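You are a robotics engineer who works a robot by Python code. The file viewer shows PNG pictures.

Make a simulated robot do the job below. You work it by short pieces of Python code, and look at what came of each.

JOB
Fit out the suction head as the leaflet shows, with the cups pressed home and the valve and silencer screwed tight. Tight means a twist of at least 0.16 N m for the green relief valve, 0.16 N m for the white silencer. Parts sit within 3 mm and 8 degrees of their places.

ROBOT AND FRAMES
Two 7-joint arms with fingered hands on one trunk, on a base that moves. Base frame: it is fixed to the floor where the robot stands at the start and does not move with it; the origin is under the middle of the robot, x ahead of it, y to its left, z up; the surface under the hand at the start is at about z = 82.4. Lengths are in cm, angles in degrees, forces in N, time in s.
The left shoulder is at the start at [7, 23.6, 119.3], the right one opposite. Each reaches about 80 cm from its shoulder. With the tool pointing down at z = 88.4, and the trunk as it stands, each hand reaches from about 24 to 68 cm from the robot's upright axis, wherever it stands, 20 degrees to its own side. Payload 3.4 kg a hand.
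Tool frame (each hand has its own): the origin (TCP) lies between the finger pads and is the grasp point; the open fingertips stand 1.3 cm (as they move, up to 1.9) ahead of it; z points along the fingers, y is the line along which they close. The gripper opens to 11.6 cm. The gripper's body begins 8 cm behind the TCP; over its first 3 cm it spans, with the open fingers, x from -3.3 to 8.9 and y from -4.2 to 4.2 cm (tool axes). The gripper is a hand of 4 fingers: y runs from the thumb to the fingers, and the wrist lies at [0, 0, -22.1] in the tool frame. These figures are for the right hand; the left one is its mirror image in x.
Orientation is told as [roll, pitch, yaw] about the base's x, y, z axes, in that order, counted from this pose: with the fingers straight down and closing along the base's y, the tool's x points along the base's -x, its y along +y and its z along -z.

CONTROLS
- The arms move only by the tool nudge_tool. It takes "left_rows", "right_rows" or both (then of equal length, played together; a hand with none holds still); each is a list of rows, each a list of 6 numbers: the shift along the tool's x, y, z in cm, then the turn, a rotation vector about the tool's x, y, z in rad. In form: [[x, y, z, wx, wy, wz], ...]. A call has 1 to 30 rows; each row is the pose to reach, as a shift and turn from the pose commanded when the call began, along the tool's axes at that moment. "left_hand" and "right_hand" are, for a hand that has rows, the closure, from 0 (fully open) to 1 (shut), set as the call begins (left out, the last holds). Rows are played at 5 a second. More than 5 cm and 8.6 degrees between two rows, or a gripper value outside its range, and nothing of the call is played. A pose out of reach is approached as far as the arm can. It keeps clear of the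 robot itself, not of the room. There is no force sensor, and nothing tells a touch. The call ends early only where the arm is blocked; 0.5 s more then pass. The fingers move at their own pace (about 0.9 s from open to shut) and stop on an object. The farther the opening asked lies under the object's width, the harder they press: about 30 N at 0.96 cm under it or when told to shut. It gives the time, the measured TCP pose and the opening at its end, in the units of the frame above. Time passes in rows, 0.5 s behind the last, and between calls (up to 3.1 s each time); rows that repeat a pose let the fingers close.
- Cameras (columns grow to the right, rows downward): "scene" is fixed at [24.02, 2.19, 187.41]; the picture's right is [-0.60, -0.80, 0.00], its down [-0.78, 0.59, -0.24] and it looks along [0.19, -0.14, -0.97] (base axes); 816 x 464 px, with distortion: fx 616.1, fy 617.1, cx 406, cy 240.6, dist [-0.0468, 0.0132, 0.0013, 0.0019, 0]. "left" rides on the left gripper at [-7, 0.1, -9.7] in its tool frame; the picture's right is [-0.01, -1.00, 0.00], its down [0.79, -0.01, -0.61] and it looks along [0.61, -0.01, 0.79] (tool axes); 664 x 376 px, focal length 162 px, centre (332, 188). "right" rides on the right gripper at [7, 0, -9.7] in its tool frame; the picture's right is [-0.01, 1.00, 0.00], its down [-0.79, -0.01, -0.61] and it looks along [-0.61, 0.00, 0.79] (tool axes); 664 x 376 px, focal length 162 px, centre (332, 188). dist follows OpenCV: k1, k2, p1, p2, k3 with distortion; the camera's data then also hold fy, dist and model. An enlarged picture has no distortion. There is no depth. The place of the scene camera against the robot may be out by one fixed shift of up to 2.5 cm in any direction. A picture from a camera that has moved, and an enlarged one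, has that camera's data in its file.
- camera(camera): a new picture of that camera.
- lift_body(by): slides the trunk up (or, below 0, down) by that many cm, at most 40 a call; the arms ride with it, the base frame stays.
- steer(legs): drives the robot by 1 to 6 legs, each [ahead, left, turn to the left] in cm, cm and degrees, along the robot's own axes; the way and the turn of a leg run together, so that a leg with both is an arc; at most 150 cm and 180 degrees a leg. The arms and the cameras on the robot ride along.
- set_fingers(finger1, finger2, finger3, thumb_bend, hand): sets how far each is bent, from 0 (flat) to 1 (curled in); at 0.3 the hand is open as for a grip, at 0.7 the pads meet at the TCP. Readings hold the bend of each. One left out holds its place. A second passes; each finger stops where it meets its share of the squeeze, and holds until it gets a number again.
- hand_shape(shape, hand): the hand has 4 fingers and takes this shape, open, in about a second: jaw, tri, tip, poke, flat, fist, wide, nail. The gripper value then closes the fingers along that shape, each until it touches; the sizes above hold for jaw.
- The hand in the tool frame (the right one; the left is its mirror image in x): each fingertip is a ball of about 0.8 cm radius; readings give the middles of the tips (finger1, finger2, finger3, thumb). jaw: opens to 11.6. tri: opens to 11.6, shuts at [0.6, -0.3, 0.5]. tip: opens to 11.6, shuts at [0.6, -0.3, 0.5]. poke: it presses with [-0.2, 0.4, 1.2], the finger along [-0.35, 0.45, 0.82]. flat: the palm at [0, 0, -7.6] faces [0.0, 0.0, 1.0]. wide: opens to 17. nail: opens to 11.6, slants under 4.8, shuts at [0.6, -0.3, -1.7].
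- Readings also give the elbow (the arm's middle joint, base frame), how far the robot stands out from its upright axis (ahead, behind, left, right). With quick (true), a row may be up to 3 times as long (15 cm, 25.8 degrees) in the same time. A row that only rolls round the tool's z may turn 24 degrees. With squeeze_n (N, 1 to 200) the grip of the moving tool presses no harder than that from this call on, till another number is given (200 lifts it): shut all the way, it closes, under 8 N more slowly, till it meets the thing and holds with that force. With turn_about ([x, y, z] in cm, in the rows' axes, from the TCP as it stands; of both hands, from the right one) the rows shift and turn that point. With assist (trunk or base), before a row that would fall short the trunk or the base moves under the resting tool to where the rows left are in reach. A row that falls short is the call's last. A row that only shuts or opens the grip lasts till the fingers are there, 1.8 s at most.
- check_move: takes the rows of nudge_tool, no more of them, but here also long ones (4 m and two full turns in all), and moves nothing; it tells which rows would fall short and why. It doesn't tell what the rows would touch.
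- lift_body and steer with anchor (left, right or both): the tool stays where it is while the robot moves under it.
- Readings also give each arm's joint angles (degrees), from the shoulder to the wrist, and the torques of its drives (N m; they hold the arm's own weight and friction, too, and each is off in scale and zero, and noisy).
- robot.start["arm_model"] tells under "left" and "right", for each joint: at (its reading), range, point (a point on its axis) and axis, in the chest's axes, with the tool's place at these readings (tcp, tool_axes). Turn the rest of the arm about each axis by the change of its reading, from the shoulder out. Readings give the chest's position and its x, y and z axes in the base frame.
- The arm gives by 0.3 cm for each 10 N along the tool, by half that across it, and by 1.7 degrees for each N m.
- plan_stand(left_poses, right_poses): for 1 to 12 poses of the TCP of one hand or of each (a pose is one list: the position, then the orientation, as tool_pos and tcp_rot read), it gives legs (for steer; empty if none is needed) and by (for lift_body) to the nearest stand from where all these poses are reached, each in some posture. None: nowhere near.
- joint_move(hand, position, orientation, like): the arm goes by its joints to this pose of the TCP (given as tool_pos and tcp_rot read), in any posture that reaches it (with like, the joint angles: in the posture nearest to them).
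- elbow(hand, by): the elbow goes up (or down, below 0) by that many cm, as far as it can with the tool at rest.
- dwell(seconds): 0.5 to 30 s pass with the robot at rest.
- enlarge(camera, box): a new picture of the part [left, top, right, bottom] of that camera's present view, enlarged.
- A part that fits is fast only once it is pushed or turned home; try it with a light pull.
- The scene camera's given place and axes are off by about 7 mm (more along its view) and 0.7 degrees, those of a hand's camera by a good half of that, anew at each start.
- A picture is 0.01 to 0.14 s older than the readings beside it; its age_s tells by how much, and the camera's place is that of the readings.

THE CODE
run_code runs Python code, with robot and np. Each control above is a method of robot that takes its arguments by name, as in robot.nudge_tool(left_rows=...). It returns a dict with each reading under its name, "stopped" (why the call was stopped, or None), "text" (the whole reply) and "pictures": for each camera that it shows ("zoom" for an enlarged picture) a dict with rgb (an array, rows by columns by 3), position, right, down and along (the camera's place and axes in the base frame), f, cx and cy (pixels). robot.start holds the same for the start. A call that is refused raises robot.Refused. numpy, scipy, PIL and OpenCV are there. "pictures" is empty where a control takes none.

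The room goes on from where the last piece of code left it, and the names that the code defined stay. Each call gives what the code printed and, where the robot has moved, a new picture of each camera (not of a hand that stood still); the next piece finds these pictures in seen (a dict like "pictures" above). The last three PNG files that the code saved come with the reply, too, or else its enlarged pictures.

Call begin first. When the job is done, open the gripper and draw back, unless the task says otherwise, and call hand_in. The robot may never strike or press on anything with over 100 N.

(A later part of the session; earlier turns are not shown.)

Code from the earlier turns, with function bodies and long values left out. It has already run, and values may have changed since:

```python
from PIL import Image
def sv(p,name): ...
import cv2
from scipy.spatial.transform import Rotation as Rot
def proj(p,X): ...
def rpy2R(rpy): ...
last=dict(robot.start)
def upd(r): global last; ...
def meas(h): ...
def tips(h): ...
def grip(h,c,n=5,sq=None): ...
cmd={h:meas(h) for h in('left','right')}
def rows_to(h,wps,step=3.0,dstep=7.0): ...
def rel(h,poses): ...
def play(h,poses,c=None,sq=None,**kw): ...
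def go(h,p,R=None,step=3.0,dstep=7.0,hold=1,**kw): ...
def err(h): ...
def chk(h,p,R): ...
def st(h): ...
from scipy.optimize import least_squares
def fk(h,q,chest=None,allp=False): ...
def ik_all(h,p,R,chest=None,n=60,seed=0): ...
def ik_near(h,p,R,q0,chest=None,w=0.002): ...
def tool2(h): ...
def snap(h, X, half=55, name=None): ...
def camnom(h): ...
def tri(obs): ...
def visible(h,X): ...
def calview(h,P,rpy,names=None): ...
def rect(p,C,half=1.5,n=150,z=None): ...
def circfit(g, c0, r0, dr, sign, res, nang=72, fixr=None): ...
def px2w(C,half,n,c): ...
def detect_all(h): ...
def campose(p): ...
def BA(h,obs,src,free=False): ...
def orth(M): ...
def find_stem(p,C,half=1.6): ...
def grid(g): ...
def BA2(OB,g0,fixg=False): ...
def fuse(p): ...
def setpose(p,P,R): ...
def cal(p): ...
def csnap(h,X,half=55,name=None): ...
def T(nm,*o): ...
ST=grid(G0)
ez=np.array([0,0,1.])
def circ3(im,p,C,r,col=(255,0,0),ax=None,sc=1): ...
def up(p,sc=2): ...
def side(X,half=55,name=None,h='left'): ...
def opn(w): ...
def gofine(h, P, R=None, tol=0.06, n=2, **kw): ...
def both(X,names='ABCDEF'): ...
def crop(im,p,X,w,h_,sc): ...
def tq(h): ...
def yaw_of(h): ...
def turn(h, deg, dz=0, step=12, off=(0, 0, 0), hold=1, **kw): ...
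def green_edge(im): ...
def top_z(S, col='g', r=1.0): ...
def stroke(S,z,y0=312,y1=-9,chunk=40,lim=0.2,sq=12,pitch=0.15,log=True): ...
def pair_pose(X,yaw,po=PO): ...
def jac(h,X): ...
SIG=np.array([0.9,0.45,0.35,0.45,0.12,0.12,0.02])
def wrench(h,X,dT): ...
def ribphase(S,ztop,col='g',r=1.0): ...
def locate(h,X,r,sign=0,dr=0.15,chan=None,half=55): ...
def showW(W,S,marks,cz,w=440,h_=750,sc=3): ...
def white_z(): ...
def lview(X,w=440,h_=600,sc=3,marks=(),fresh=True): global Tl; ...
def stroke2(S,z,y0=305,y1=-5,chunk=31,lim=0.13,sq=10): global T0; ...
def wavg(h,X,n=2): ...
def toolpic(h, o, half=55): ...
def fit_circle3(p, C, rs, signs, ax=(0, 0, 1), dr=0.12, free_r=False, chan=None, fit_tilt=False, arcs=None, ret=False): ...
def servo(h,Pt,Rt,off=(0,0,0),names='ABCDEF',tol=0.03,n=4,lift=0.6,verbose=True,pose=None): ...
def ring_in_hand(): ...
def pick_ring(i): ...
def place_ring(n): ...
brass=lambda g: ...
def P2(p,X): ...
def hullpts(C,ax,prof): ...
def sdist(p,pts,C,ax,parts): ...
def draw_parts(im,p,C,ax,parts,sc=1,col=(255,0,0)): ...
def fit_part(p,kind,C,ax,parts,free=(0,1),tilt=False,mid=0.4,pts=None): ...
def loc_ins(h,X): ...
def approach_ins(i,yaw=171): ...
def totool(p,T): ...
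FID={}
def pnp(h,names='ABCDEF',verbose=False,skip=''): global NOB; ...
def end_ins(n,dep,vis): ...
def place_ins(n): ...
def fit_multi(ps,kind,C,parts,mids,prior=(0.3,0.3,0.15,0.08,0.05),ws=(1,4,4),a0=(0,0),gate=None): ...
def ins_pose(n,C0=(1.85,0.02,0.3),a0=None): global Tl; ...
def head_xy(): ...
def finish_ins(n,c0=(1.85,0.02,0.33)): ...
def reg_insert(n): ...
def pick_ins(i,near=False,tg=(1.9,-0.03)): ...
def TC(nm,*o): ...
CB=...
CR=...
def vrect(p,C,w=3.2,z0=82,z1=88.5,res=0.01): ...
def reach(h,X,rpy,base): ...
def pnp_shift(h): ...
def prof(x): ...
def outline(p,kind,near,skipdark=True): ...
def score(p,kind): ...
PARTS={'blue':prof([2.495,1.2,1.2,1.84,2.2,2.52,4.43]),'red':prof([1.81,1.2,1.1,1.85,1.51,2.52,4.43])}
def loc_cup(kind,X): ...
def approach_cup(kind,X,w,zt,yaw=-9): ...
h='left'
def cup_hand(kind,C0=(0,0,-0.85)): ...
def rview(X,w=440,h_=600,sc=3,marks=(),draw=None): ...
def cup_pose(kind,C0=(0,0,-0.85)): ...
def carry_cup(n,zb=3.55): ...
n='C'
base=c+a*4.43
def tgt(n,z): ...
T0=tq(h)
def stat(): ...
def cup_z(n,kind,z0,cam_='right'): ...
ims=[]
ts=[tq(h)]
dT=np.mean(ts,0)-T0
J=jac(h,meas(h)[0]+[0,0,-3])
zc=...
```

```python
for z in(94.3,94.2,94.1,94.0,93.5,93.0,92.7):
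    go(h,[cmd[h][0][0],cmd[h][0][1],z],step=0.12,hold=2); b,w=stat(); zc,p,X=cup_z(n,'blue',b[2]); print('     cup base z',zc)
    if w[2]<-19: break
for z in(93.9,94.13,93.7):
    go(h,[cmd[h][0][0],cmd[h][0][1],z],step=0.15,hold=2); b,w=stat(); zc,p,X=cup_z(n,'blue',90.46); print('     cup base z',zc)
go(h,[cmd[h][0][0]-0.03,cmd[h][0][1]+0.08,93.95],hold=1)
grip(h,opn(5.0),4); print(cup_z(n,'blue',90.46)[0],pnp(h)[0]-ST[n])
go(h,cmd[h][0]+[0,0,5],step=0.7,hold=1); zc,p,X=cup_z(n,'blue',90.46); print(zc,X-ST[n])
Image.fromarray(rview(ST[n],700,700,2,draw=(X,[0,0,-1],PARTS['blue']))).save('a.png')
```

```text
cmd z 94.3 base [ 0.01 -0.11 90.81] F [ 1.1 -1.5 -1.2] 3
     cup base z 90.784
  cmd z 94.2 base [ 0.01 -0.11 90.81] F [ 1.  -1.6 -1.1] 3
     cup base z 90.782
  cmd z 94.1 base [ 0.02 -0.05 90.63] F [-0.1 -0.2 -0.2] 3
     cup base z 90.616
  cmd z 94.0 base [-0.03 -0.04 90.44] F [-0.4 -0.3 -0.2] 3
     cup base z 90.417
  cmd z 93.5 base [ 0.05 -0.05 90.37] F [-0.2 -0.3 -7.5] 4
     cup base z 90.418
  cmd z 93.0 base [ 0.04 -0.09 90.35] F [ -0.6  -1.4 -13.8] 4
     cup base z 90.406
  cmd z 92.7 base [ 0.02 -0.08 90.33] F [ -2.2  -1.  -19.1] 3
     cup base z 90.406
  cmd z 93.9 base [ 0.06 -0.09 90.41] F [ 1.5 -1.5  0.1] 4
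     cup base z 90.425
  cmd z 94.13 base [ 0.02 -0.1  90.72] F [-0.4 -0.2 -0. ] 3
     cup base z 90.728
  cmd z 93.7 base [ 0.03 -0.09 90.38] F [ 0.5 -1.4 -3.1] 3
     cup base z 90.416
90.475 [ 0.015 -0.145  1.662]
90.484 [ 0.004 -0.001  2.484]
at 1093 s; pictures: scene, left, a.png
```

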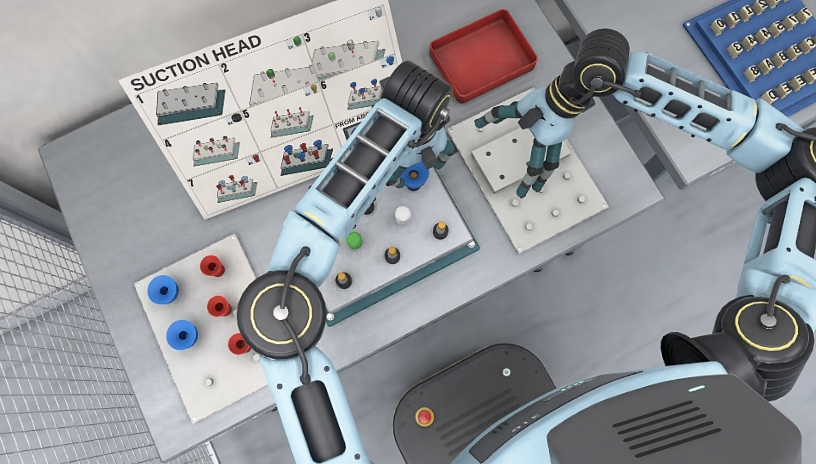

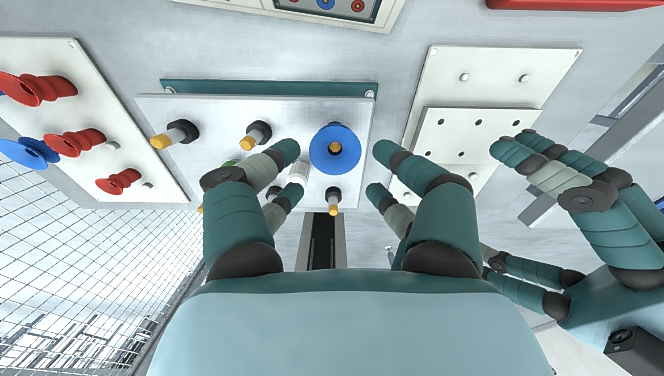

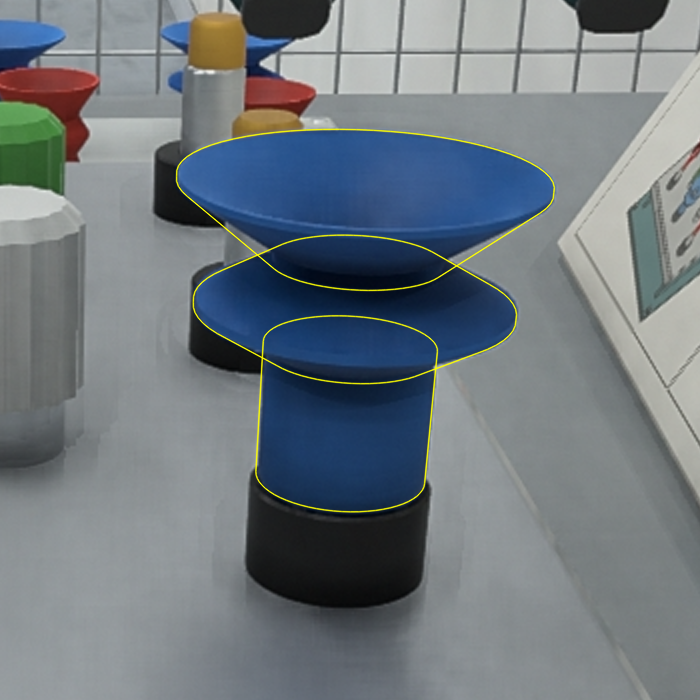

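```python
FID['Cins']=FID['C']; FID['C']=(np.array([*ST['C'][:2],94.88]),'blue',PARTS['blue'],1.5); del FID['Cins']
go(h,[cmd[h][0][0],cmd[h][0][1],94.0],step=0.7,hold=2)
def pnpx(): return pnp('left',skip=n)
P,R,e=servo(h,[ST[n][0]+0.0,ST[n][1]-0.04,94.02],[0,0,-9],(0,0,0),tol=0.04,n=4,lift=0.3,pose=pnpx); T0=tq(h)
grip(h,1.0,7,sq=10); Z0=cmd[h][0][2]
def probe(kind,dzs,stop_up=0.2,fmax=30):
    out=[]
    for dz in dzs:
        go(h,[cmd[h][0][0],cmd[h][0][1],Z0+dz],step=0.1,hold=1); w=wrench(h,meas(h)[0]+[0,0,-2],tq(h)-T0); zc=cup_z(n,kind,90.5)[0]
        out.append(zc); print('  dz %.2f  F %s  cup %.2f'%(dz,w[:3].round(1),zc))
        if zc>90.45+stop_up and dz>0 or w[2]<-fmax: break
    return out
probe('blue',[0,0.06,0.12,0.18,0.24,0.3,0.36,0.42])
```

```text
servo 0 [-0.028  0.08  -0.201] [-0.3  0.2  0. ]
  servo 1 [-0.005 -0.082  0.028] [-0.3  0.2  0. ]
  servo 2 [0.021 0.003 0.067] [-0.3  0.2  0. ]
  dz 0.00  F [-0.9  0.7 -1.6]  cup 90.47
  dz 0.06  F [-1.   0.6 -1.6]  cup 90.47
  dz 0.12  F [-0.1  1.3  0.7]  cup 90.46
  dz 0.18  F [-1.8  0.6  2.2]  cup 90.46
  dz 0.24  F [-1.4  0.1  3.2]  cup 90.47
  dz 0.30  F [-1.5 -0.1  3.2]  cup 90.46
  dz 0.36  F [-1.1 -0.1  5.2]  cup 90.45
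  dz 0.42  F [-1.  -0.2  5.4]  cup 90.46
at 1105 s; pictures: scene, left, 2614_zoom.png, 2615_zoom.png, 2616_zoom.png
```

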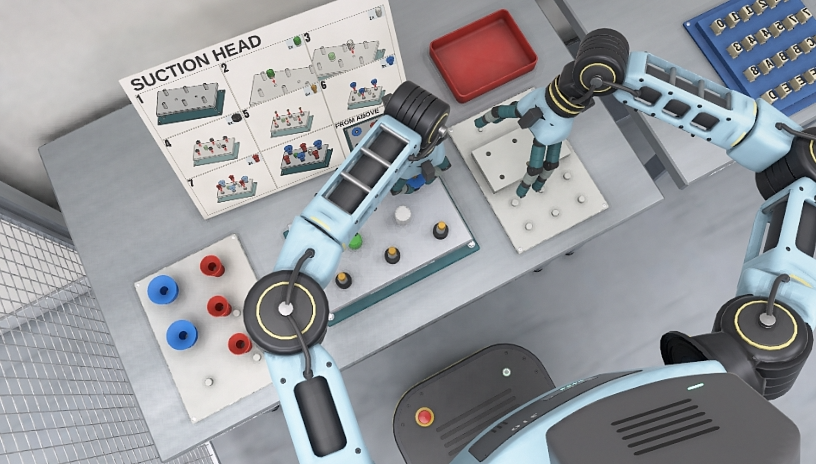

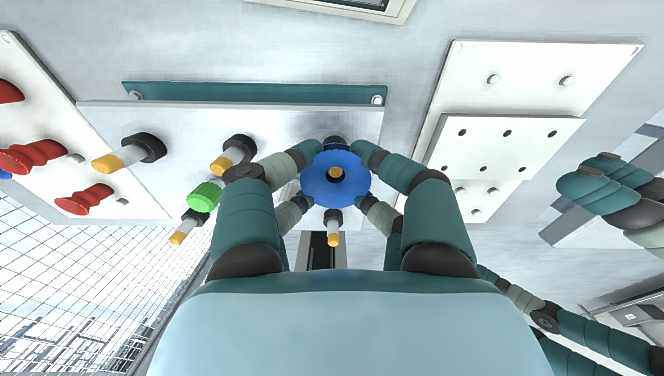

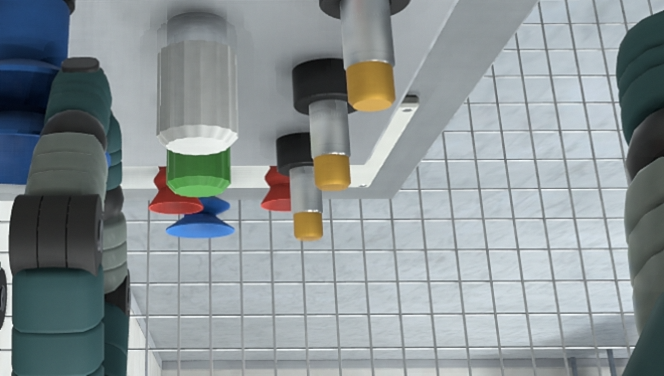

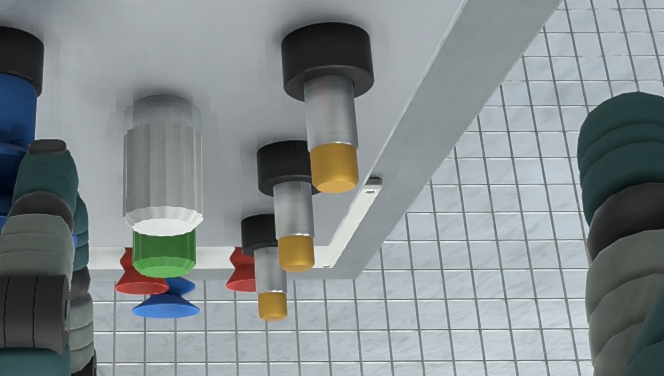

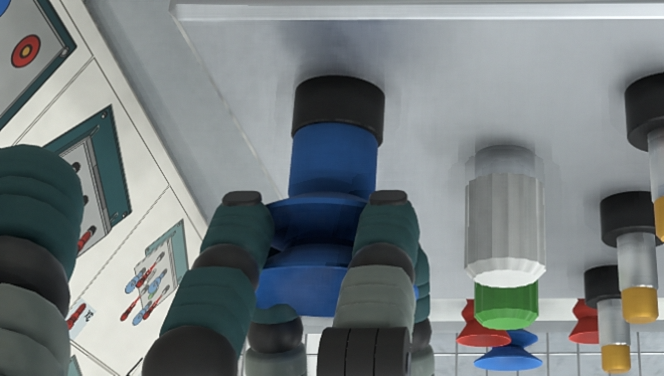

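```python
go(h,[cmd[h][0][0],cmd[h][0][1],Z0],step=0.1,hold=2); print(cup_z(n,'blue',90.5)[0])
grip(h,opn(5.0),4)
go(h,cmd[h][0]+[0,0,0.3],hold=1); go(h,[cmd[h][0][0],cmd[h][0][1],Z0],step=0.15,hold=3); T0=tq(h)
for dz in[0,0.06,0.12,0.18,0.24,0.3,0.36,0.42]:
    go(h,[cmd[h][0][0],cmd[h][0][1],Z0+dz],step=0.1,hold=1); print(dz,(pnpx()[0][2]-Z0).round(2),wrench(h,meas(h)[0]+[0,0,-2],tq(h)-T0)[:3].round(1))
sv(toolpic('left',[0,0,0],80),'a.png')
```

```text
90.466
0 0.16 [-0.1  0.  -0. ]
0.06 0.16 [-0.1 -0.   0. ]
0.12 0.16 [-0.1 -0.1 -0.1]
0.18 0.24 [-0.3 -0.   0.5]
0.24 0.3 [-0.   0.   0.2]
0.3 0.42 [-0.3  0.2  0.6]
0.36 0.46 [-0.  -0.1 -0.1]
0.42 0.52 [-0.3  0.   0.6]
at 1114 s; pictures: scene, left, a.png
```

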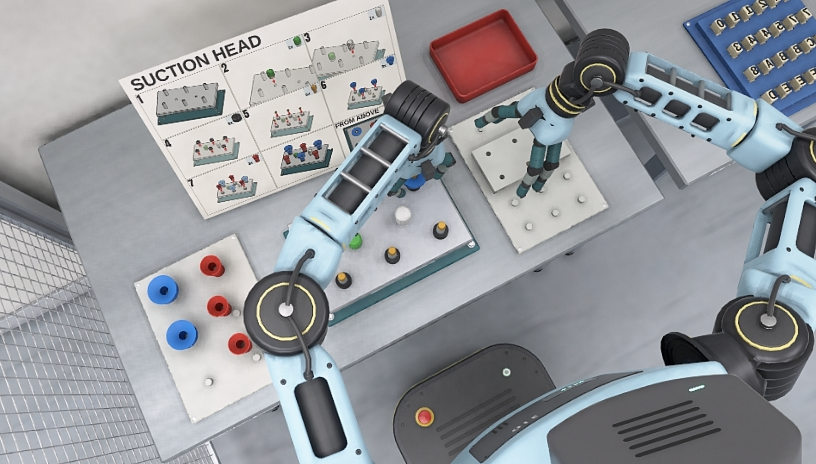

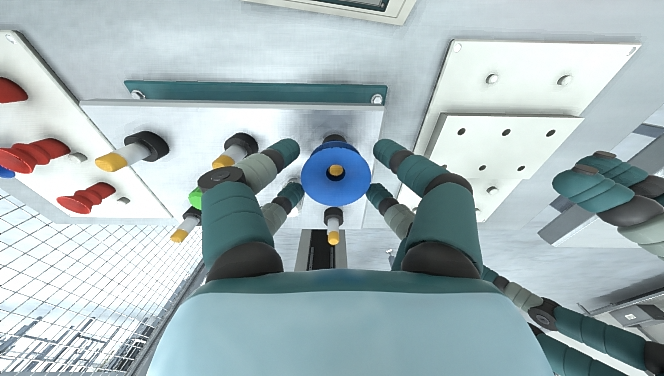

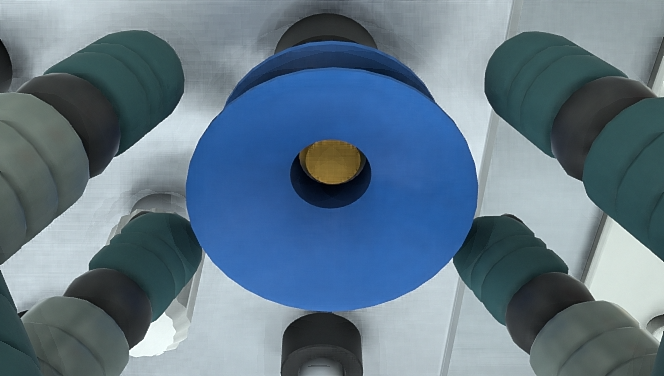

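```python
def press_and_test(n,kind,fp=11,ft=3.5):
    # the cup is gripped and rests on its ring; T0 is the free reading
    h='left'; X=lambda:meas(h)[0]+[0,0,-2]; F=lambda:wrench(h,X(),tq(h)-T0)[:3]; log=[]
    for k in range(10):
        go(h,cmd[h][0]-[0,0,0.2],step=0.1,hold=1); f=F(); log.append(round(f[2],1))
        if f[2]<-fp: break
    upd(robot.dwell(seconds=0.5)); zc=cup_z(n,kind,90.46)[0]; print('  press',log,f.round(1),'cup',zc); log=[]
    for k in range(22):
        go(h,cmd[h][0]+[0,0,0.15 if f[2]<-3 else 0.06],step=0.1,hold=1); f=F(); log.append(round(f[2],1))
        if f[2]>-1:
            z2=cup_z(n,kind,90.46)[0]
            if z2-zc>0.12: print('  CAME UP',log,z2); return False
        if f[2]>ft: break
    print('  pull',log,f.round(1),'cup',z2)
    ok=f[2]>ft
    for k in range(8):
        go(h,cmd[h][0]-[0,0,0.1],hold=1); f=F()
        if f[2]<-0.5: break
    return ok
go(h,[cmd[h][0][0],cmd[h][0][1],Z0],step=0.15,hold=3); T0=tq(h)
grip(h,1.0,7,sq=10)
print(press_and_test('C','blue'))
sv(toolpic('left',[0,0,0],80),'a.png')
```

```text
press [np.float64(-5.1), np.float64(-8.4), np.float64(-12.2)] [ -1.8  -1.  -12.2] cup 90.47
  pull [np.float64(-8.9), np.float64(-7.1), np.float64(-5.2), np.float64(-1.7), np.float64(-1.7), np.float64(0.1), np.float64(0.3), np.float64(2.3), np.float64(2.4), np.float64(4.6)] [-1.3 -0.5  4.6] cup 90.452
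True
at 1129 s; pictures: scene, left, a.png
```

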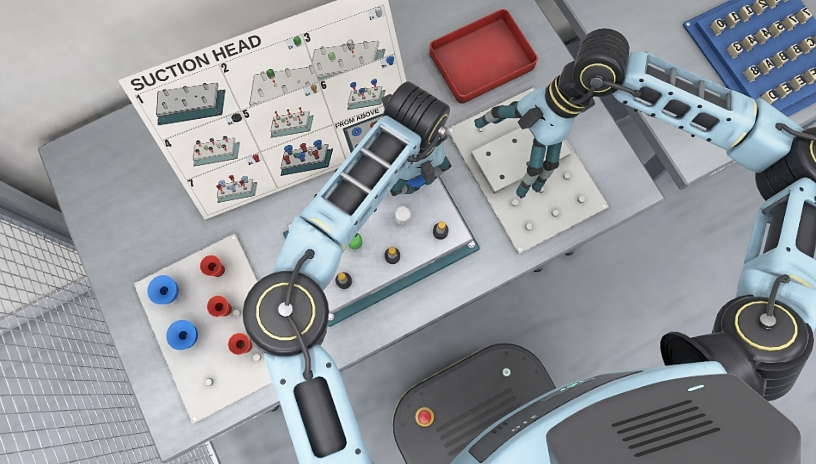

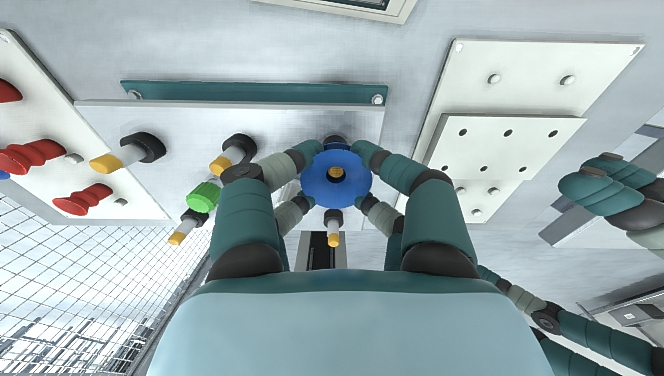

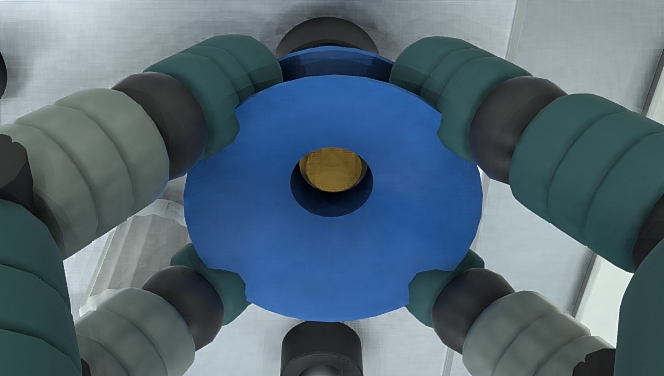

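```python
def release_cup(n,kind,w):
    h='left'; grip(h,opn(w),4); go(h,cmd[h][0]+[0,0,4.5],step=0.7,hold=1)
    FID[n]=(np.array([*ST[n][:2],94.88]),kind,PARTS[kind],1.5)
    zc,p,X=cup_z(n,kind,90.46); print('  released',n,zc,X-ST[n])
    return rview(ST[n],440,500,2,draw=(X,[0,0,-1],PARTS[kind]))
def pick_cup(kind,X,w,zt,sq=10):
    h='left'; im=approach_cup(kind,X,w,zt); Image.fromarray(im).save('b.png')
    grip(h,1.0,7,sq=sq); print(' tips',tips(h)[:,1])
    c0,a,q,i1=cup_hand(kind); print(' closed',c0,np.degrees(a[:2]),q); Image.fromarray(i1).save('b.png')
    assert q[0]>0.5 and np.linalg.norm(a[:2])<0.1
    go(h,cmd[h][0]+[0,0,1.8],step=0.3,hold=2)
    c,a,q,i2=cup_hand(kind); print(' lifted',c,np.degrees(a[:2]),q); Image.fromarray(i2).save('b.png')
    assert q[0]>0.5 and np.linalg.norm(a[:2])<0.07 and np.linalg.norm(c-c0)<0.25
    return c,a
def put_cup(n,kind,c):
    global T0,base
    h='left'; carry_cup(n,c[2]+4.43)
    c,a,q,vis,Tl=cup_pose(kind,c); base=c+a*4.43; print(' pose',c,np.degrees(a[:2]),q,base); Image.fromarray(vis).save('b.png')
    assert q[0]>0.5 and np.linalg.norm(a[:2])<0.05
    e=tgt(n,93.85)-(Tl[0]+Tl[1]@base); go(h,cmd[h][0]+e,step=0.3,hold=2)
    P,R,e=servo(h,tgt(n,93.85),[0,0,-9],base,tol=0.06,n=5,pose=lambda:pnp('left',skip=n)); T0=tq(h); print(NOB)
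    assert np.linalg.norm(e[:2])<0.12
    for dz in(0.6,0.5,0.5,0.5,0.6,0.5):
        go(h,cmd[h][0]-[0,0,dz],step=0.15,hold=1); P,R=pnp(h,skip=n); b=P+R@base; w=wrench(h,b,tq(h)-T0); print('  base',(b-[*ST[n][:2],0]).round(2),'F',w[:3].round(1))
        assert w[2]>-4
    return vis
ims=[release_cup('C','blue',5.0)]
c,a=pick_cup('blue',CB[1],5.2,86.3)
n='E'; vis=put_cup(n,'blue',c)
ok=press_and_test(n,'blue'); print(ok)
if ok: ims.append(release_cup(n,'blue',5.0))
Image.fromarray(np.hstack(ims)).save('a.png')
```

```text
released C 90.506 [-0.015  0.002  2.506]
 loc [54.165 26.822 87.2  ] [-0.284 -0.182  2.28 ] 0.49872122762148335
 loc [54.127 26.795 87.2  ] [ 0.034 -0.017 -0.903] 0.48621553884711777
 tips [ 1.77  1.77 -1.77 -1.79]
 closed [-0.038  0.012 -0.973] [ 0.152 -0.191] [0.85]
 lifted [-0.044  0.003 -0.938] [ 1.018 -0.04 ] [0.75]
  landmarks ["D'", "F'"] ["C'", "E'", "F'"]
 pose [-0.026 -0.008 -0.939] [-0.885  0.557] [0.58, 0.8] [-0.094  0.035  3.491]
  servo 0 [-0.001  0.039 -0.013] [-0.3  0.2 -0. ]
["D'", "F'"]
  base [-0.01 -0.01 93.26] F [ 0.1 -0.1 -0.3]
  base [-0.03 -0.05 92.71] F [-0.1 -0.1  0. ]
  base [-0.01 -0.01 92.26] F [ 0.1  0.1 -0.3]
  base [-0.02  0.04 91.74] F [-0.3 -0.1 -0.5]
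  base [-0.02  0.04 91.22] F [ 0.1 -0.1 -0.6]
  base [-0.02  0.05 90.58] F [-0.2  0.2  0.4]
  press [np.float64(-0.5), np.float64(-4.0), np.float64(-8.1), np.float64(-11.9)] [ -3.3  -0.4 -11.9] cup 90.451
  pull [np.float64(-8.4), np.float64(-6.8), np.float64(-2.9), np.float64(-2.3), np.float64(-0.7), np.float64(-0.9), np.float64(1.1), np.float64(1.2), np.float64(3.0), np.float64(5.4)] [ 0.3 -0.1  5.4] cup 90.453
True
  released E 90.498 [ 0.024 -0.004  2.498]
at 1184 s; pictures: scene, left, b.png, a.png
```

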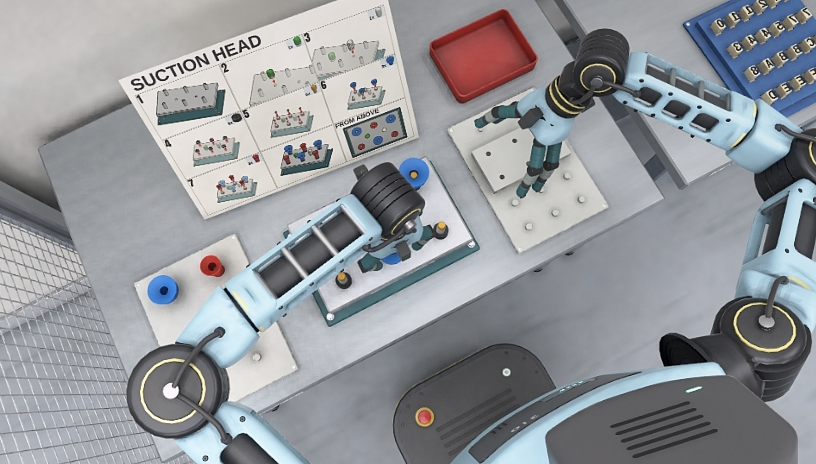

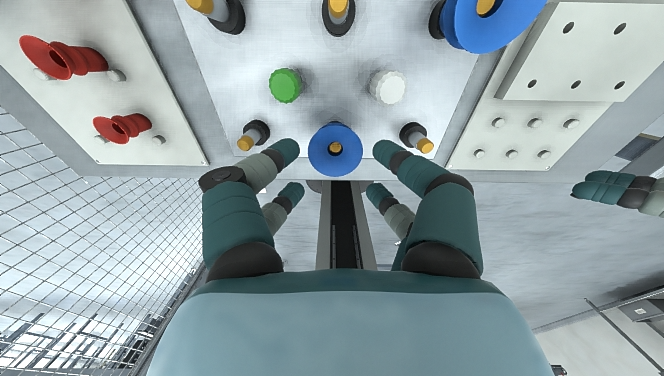

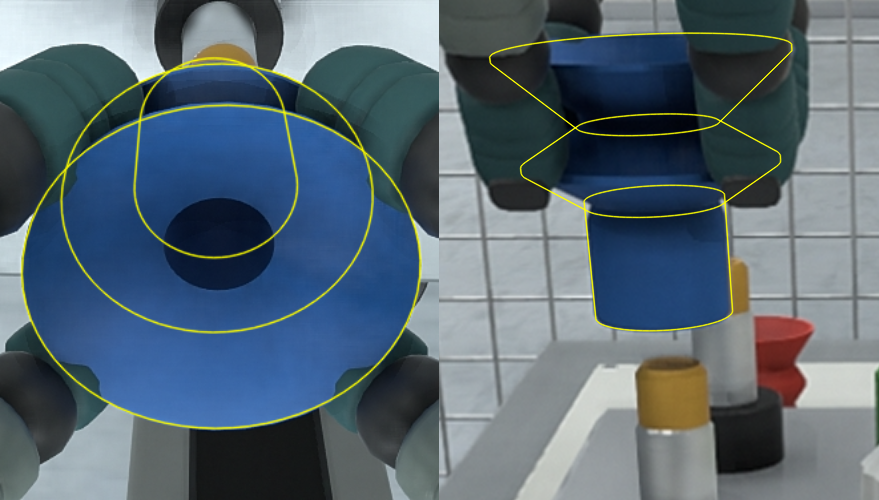

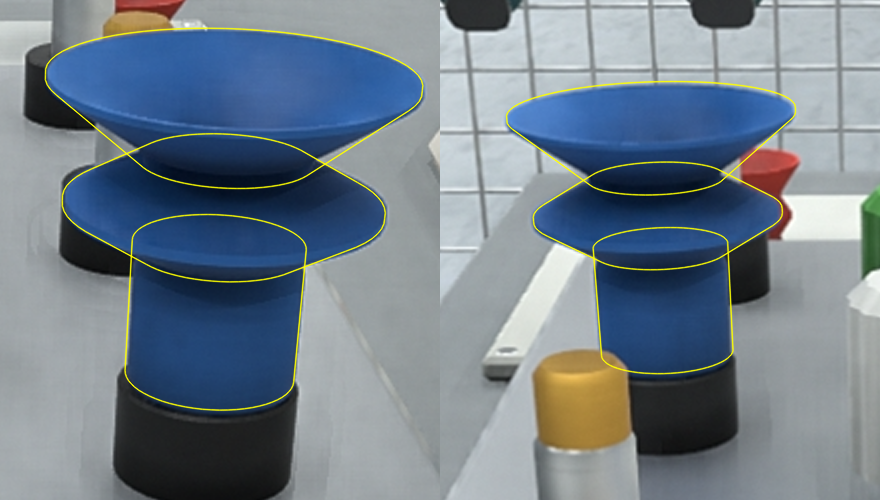

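```python
for k in 'CE': FID[k]=(np.array([*ST[k][:2],94.92]),'blue',PARTS['blue'],1.5)
def release_cup(n,kind,w):
    h='left'; grip(h,opn(w),4); go(h,cmd[h][0]+[0,0,4.5],step=0.7,hold=1)
    FID[n]=(np.array([*ST[n][:2],94.92]),kind,PARTS[kind],1.5)
    zc,p,X=cup_z(n,kind,90.46); print('  released',n,zc,X-ST[n])
    return rview(ST[n],440,500,2,draw=(X,[0,0,-1],PARTS[kind]))
print(chk('right',[38.3,-32,97],[0,-28,81])[:60])
go('right',[38.3,-32,97],[0,-28,81],hold=1); st('right')
c,a=pick_cup('blue',CB[0],5.2,86.3)
n='A'; vis=put_cup(n,'blue',c)
ok=press_and_test(n,'blue'); print(ok)
if ok: Image.fromarray(release_cup(n,'blue',5.0)).save('a.png')
```

```text
every row is in reach
right fingertips at the last pose, as 
right 1185.6 [38.15, -32.17, 96.79] [0.3, -28.1, 80.9] w 11.44 err [-0.15 -0.17 -0.21] [0.14  0.246 0.041] J [56.8, 72.1, -59.9, 120.9, -79.2, 73.5, 43.5]
 loc [62.574 25.42  87.2  ] [ 0.013 -0.29   2.168] 1.0
 loc [62.551 25.442 87.2  ] [ 0.027  0.074 -0.819] 0.5530864197530864
 tips [ 1.77  1.93 -1.84 -1.75]
 closed [ 0.     0.053 -0.906] [ 0.195 -0.162] [0.89]
 lifted [ 0.007  0.052 -0.898] [ 0.299 -0.217] [0.94]
  landmarks ["B'", "C'", "D'", "F'"] ["A'", "B'", "E'", "F'"]
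 pose [ 0.009  0.035 -0.927] [-0.708 -0.609] [0.87, 0.7] [-0.046 -0.012  3.503]
  servo 0 [0.032 0.016 0.117] [-0.3  0.2  0. ]
["B'", "C'", "D'", "F'"]
  base [-0.01 -0.04 93.21] F [ 0.3  0.1 -0.5]
  base [-0.02 -0.02 92.69] F [ 0.3  0.1 -0.6]
  base [-0.01  0.01 92.23] F [ 0.2  0.  -0.6]
  base [-0.02 -0.05 91.68] F [ 0.2 -0.1 -0.7]
  base [ 0.03 -0.06 91.12] F [ 0.3  0.1 -0.5]
  base [ 0.05 -0.09 90.59] F [ 0.2  0.  -0.6]
  press [np.float64(-2.5), np.float64(-5.6), np.float64(-9.0), np.float64(-12.9)] [ -1.1  -1.7 -12.9] cup 90.453
  pull [np.float64(-11.0), np.float64(-7.4), np.float64(-4.0), np.float64(-2.0), np.float64(-2.2), np.float64(-0.5), np.float64(2.0), np.float64(2.3), np.float64(4.6)] [0.1 0.8 4.6] cup 90.407
True
  released A 90.482 [-0.015  0.002  2.481]
at 1242 s; pictures: scene, right, left, b.png, a.png
```

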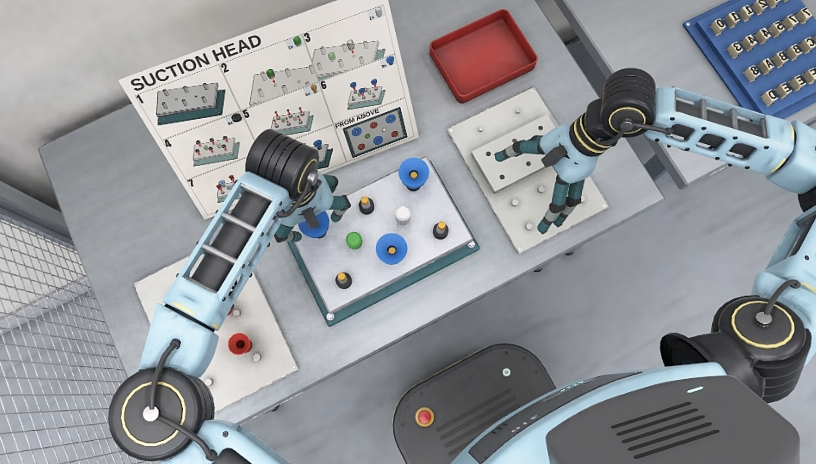

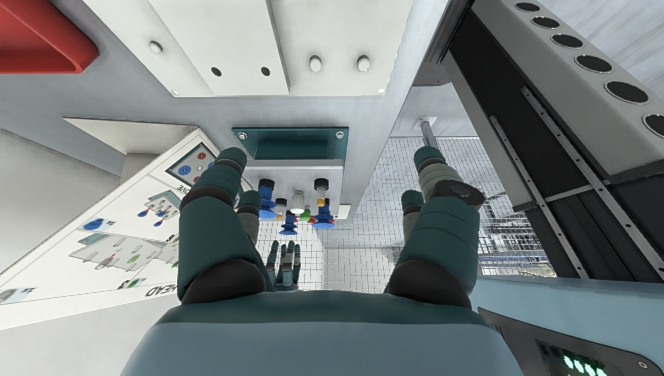

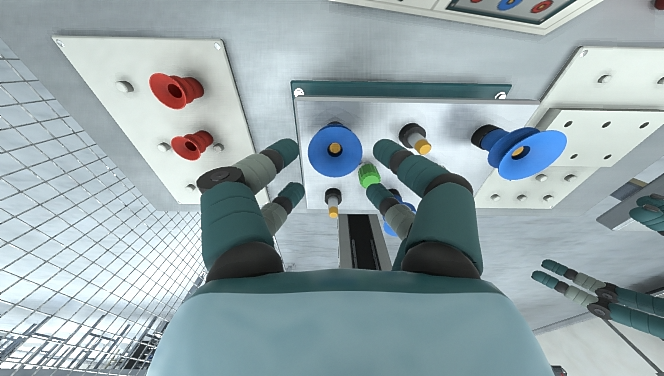

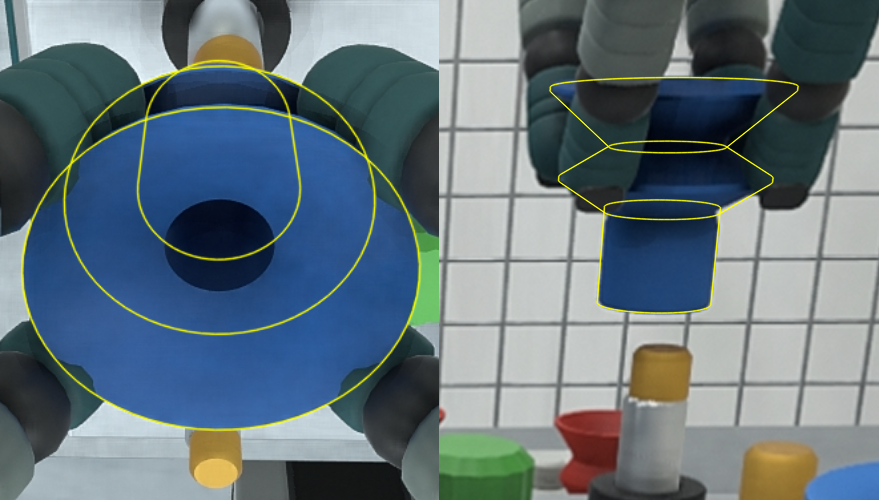

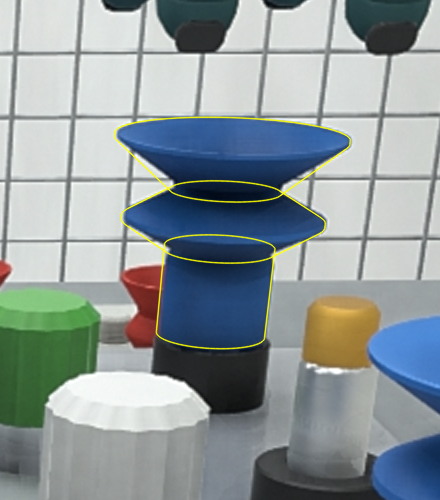

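```python
c,a=pick_cup('red',CR[2],3.6,86.3)
```

```text
loc [47.19 19.88 87.2 ] [-0.386 -0.207  2.06 ] 0.6
 loc [47.258 19.87  87.2  ] [ 0.056  0.068 -0.801] 0.803921568627451
 tips [ 0.69  0.62 -0.66 -0.52]
 closed [ 0.15  -0.002 -0.827] [-1.403 -2.627] [0.69]
 lifted [ 0.148 -0.004 -0.825] [-0.983 -2.788] [0.73]
at 1254 s; pictures: scene, left, b.png
```

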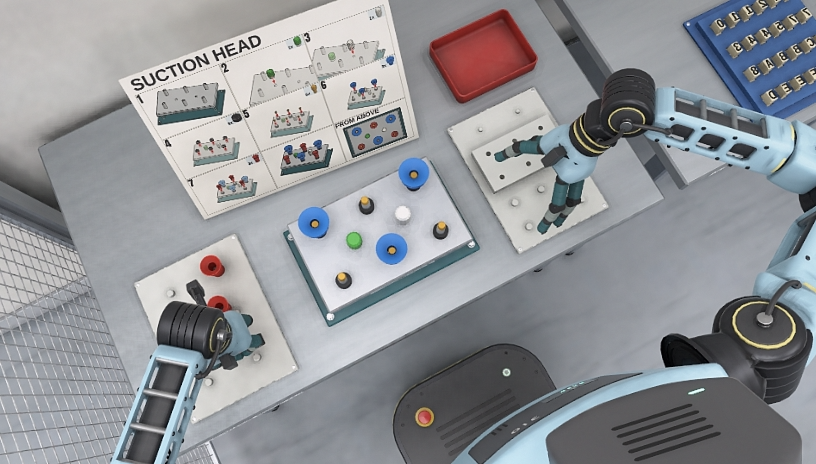

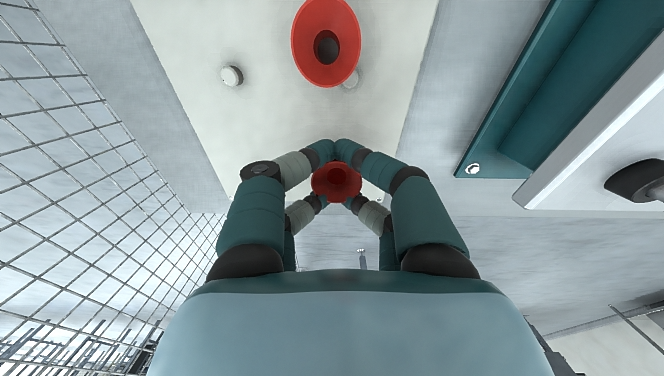

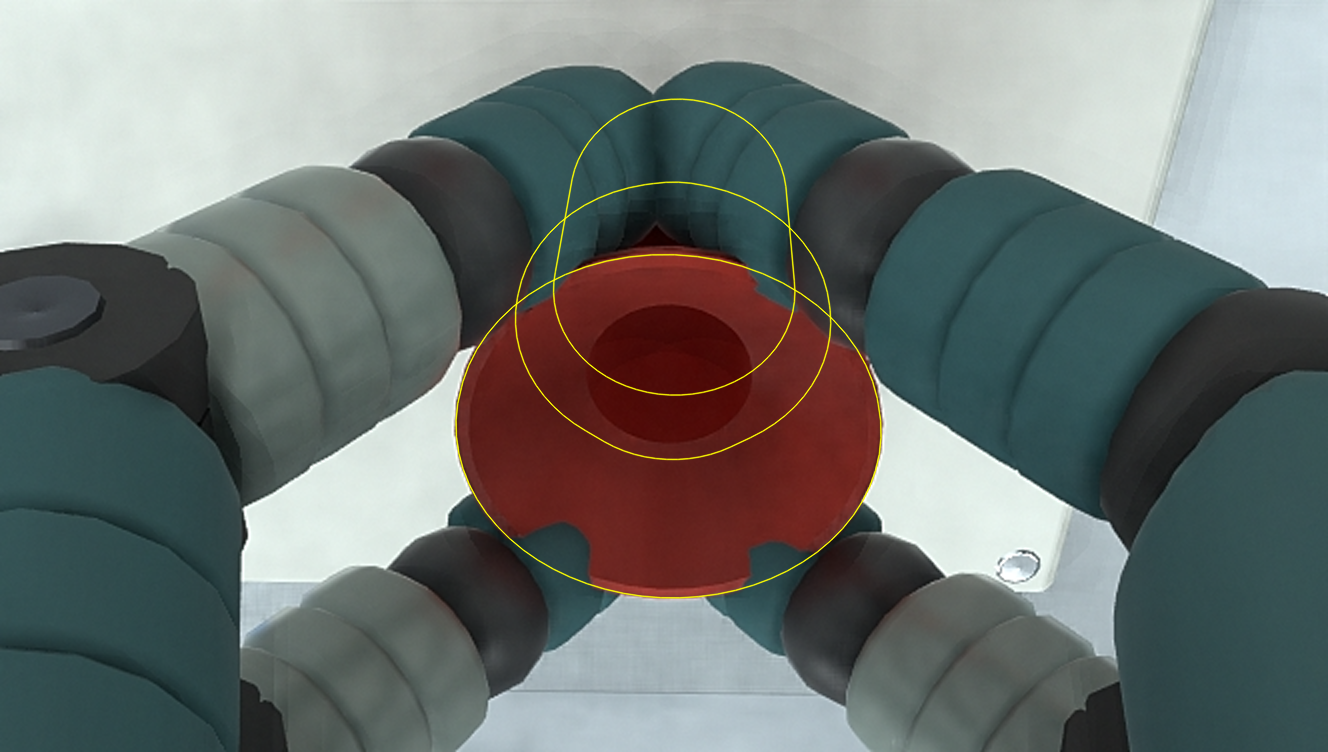

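```python
def cup_pose2(n,kind,c):
    h='left'; ps=[toolpic(h,[0,0,0],80)]
    go(h,[cmd[h][0][0],cmd[h][0][1],101.3],step=2,hold=0)
    go(h,[ST[n][0],ST[n][1],101.3],[0,0,71],step=2.5,hold=0)
    for yaw in(71,-9):
        go(h,[ST[n][0],ST[n][1],99.4],[0,0,yaw],step=1,hold=3)
        Tl=pnp('left'); nl=list(NOB); Tr=pnp('right'); print('  landmarks',nl,NOB)
        ps.append(totool(setpose(snap('right',Tl[0]+Tl[1]@[0,0,2.0],55),*Tr),Tl))
    ps[0]=toolpic(h,[0,0,0],80)
    c,a,q=fit_multi(ps,kind,c,PARTS[kind],[0.3,3.5,3.5],gate=0.35,prior=(0.1,0.1,0.1,0.05,0.05),ws=(1,2,2))
    c,a,q=fit_multi(ps,kind,c,PARTS[kind],[0.3,3.5,3.5],a0=a[:2],gate=0.15,prior=(0.1,0.1,0.1,0.05,0.05),ws=(1,2,2))
    ims=[]
    for p in ps[1:]:
        i2=up(p,2); draw_parts(i2,p,c,a,PARTS[kind],2,(255,255,0)); ims.append(crop(i2,p,c+a*2.5,440,500,2)[::-1,::-1])
    i1=up(ps[0],1); draw_parts(i1,ps[0],c,a,PARTS[kind],1,(255,255,0)); ims.append(cv2.resize(crop(i1,ps[0],c+a*0.5,330,376,1),(439,500)))
    return c,a,q,np.hstack(ims),Tl
n='F'
c,a,q,vis,Tl=cup_pose2(n,'red',c); print(c,np.degrees(a[:2]),q,c+a*4.43); Image.fromarray(vis).save('a.png')
```

```text
landmarks ["C'"] ["B'", "F'"]
  landmarks ["D'", "E'"] ["B'", "F'"]
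[ 0.046 -0.021 -0.969] [-0.661 -2.194] [0.14, 0.54, 0.6] [-0.005 -0.191  3.458]
at 1266 s; pictures: scene, left, a.png
```

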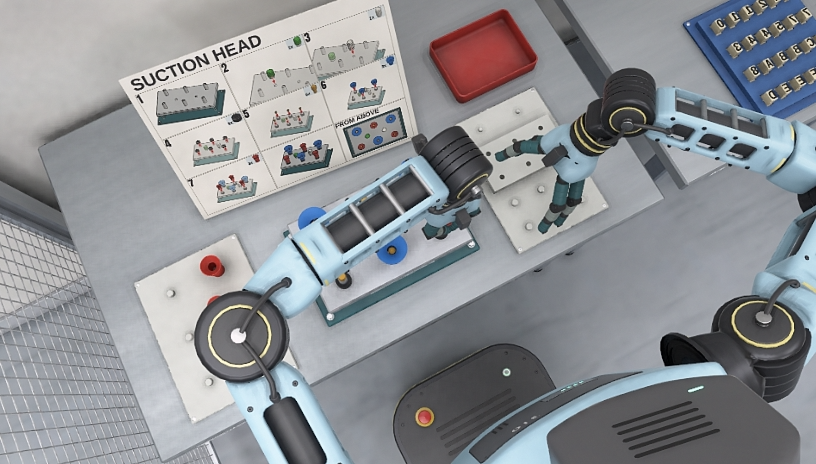

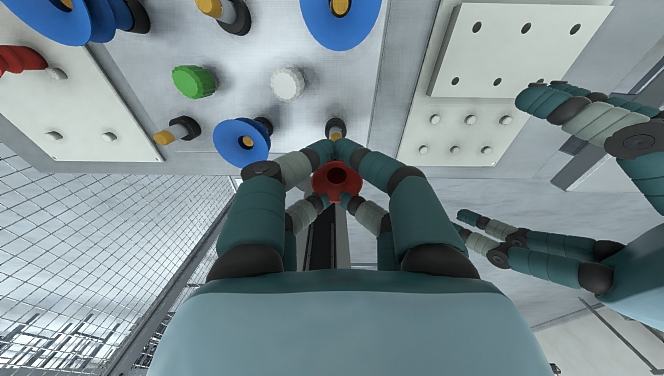

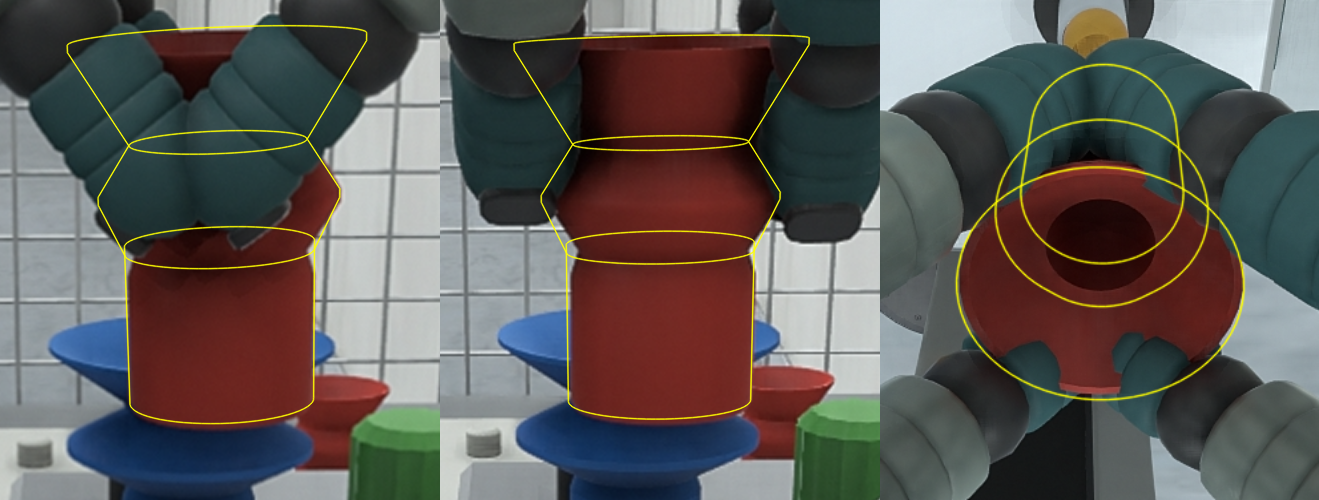

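```python
def slide_cup(n,c,a,Tl):
    global T0,base
    h='left'; base=c+a*4.48
    v=np.cross(a,[0,0,1.]); Rt=rpy2R([0,0,-9])@Rot.from_rotvec(v).as_matrix()   # Rt@a points straight down
    dR=Rt@Tl[1].T; P=tgt(n,93.85)-Rt@base
    go(h,cmd[h][0]+(P-Tl[0]),dR@cmd[h][1],step=0.5,hold=3)
    P,R,e=servo(h,tgt(n,93.85),Rt,base,tol=0.06,n=5,pose=lambda:pnp('left',skip=n)); T0=tq(h); print(NOB,R@a)
    assert np.linalg.norm(e[:2])<0.12
    im=rview(ST[n]+[0,0,1.2],330,500,2); Image.fromarray(im).save('b.png')
    for dz in(0.6,0.5,0.5,0.5,0.6,0.5):
        go(h,cmd[h][0]-[0,0,dz],step=0.15,hold=1); P,R=pnp(h,skip=n); b=P+R@base; w=wrench(h,b,tq(h)-T0); print('  base',(b-[*ST[n][:2],0]).round(2),'F',w[:3].round(1))
        assert w[2]>-3
    return im
im=slide_cup(n,c,a,Tl)
print(cup_z(n,'red',90.6)[0])
Image.fromarray(np.hstack([im,rview(ST[n],330,500,2)])).save('a.png')
```

```text
servo 0 [-0.041 -0.086 -0.012] [0.2 0.  0. ]
  servo 1 [ 0.019  0.038 -0.086] [0.2 0.  0. ]
["D'"] [ 0.001 -0.003 -1.   ]
  base [ 0.05 -0.01 93.32] F [0.1 0.1 0.1]
  base [ 0.03 -0.1  92.82] F [0.1 0.2 0.1]
  base [-0.   -0.08 92.26] F [-0.   0.2  0.2]
  base [ 0.01 -0.1  91.89] F [0.2 0.2 0.1]
  base [ 0.03 -0.08 91.29] F [ 0.3 -0.  -0.1]
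  base [ 0.04 -0.06 90.68] F [ 0.4 -0.4 -0.2]
90.614
at 1276 s; pictures: scene, left, b.png, a.png
```

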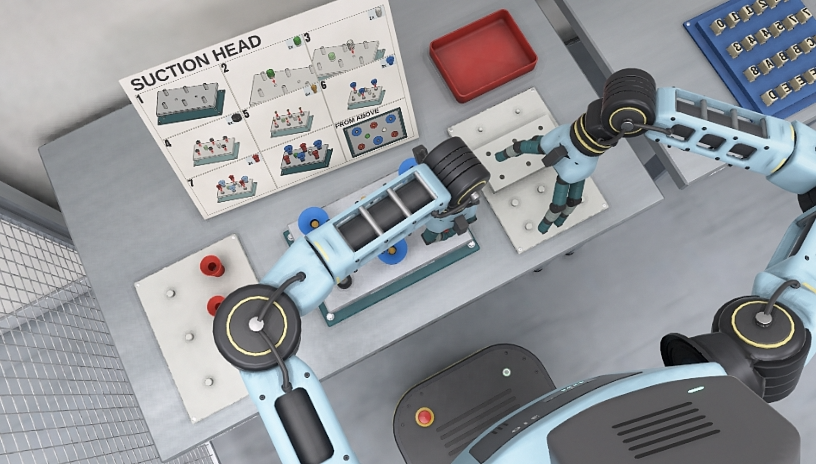

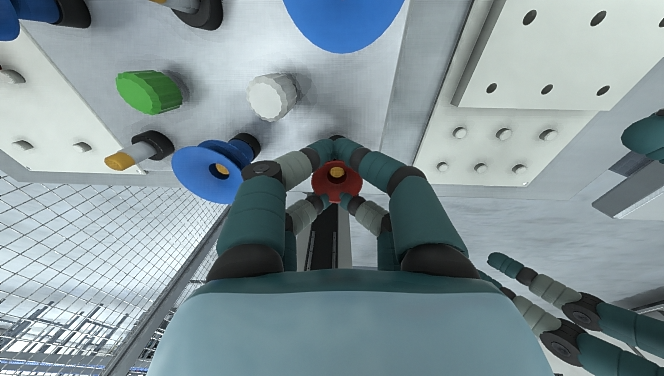

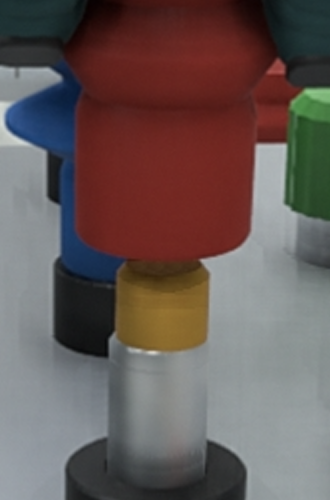

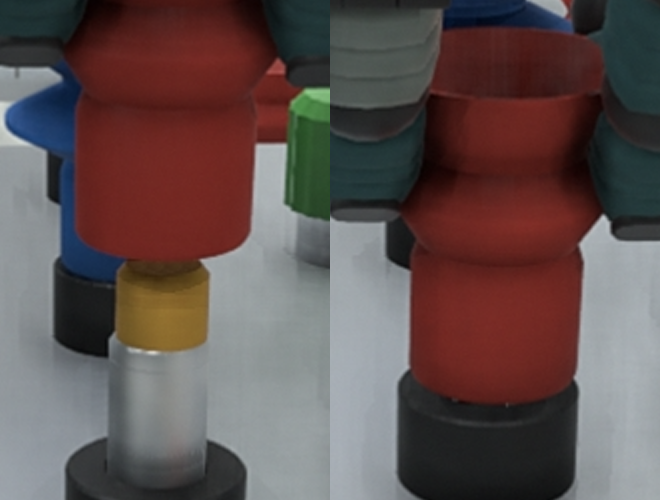

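```python
def press_and_test(n,kind,fp=11,ft=3.3):
    h='left'; X=lambda:meas(h)[0]+[0,0,-2]; F=lambda:wrench(h,X(),tq(h)-T0)[:3]; log=[]
    for k in range(7):
        go(h,cmd[h][0]-[0,0,0.18],step=0.1,hold=1); f=F(); log.append(round(float(f[2]),1))
        if f[2]<-fp: break
    upd(robot.dwell(seconds=0.5)); zc=cup_z(n,kind,90.46)[0]; print('  press',log,f.round(1),'cup',zc,'hand',pnp(h,skip=n)[0][2].round(2)); log=[]; z2=None
    for k in range(22):
        go(h,cmd[h][0]+[0,0,0.15 if f[2]<-3 else 0.06],step=0.1,hold=1); f=F(); log.append(round(float(f[2]),1))
        if f[2]>-1:
            z2=cup_z(n,kind,90.46)[0]
            if zc and z2 and z2-zc>0.15: print('  CAME UP',log,z2); return False
        if f[2]>ft: break
    print('  pull',log,f.round(1),'cup',z2,'hand',pnp(h,skip=n)[0][2].round(2))
    ok=f[2]>ft
    for k in range(8):
        go(h,cmd[h][0]-[0,0,0.1],hold=1); f=F()
        if f[2]<-0.5: break
    return ok
ok=press_and_test(n,'red'); print(ok)
Image.fromarray(release_cup(n,'red',3.6) if ok else rview(ST[n],330,500,2)).save('a.png')
```

```text
press [1.6, -2.0, -5.9, -7.9, -9.6, -13.4] [  1.1  -0.6 -13.4] cup 90.478 hand 93.87
  pull [-10.5, -8.1, -4.3, -2.4, -2.4, -2.4, -0.8, -0.7, 1.2, 1.2, 3.4] [-1.8  1.4  3.4] cup 90.442 hand 93.97
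True
  released F 90.462 [-0.01   0.002  2.462]
at 1293 s; pictures: scene, left, a.png
```

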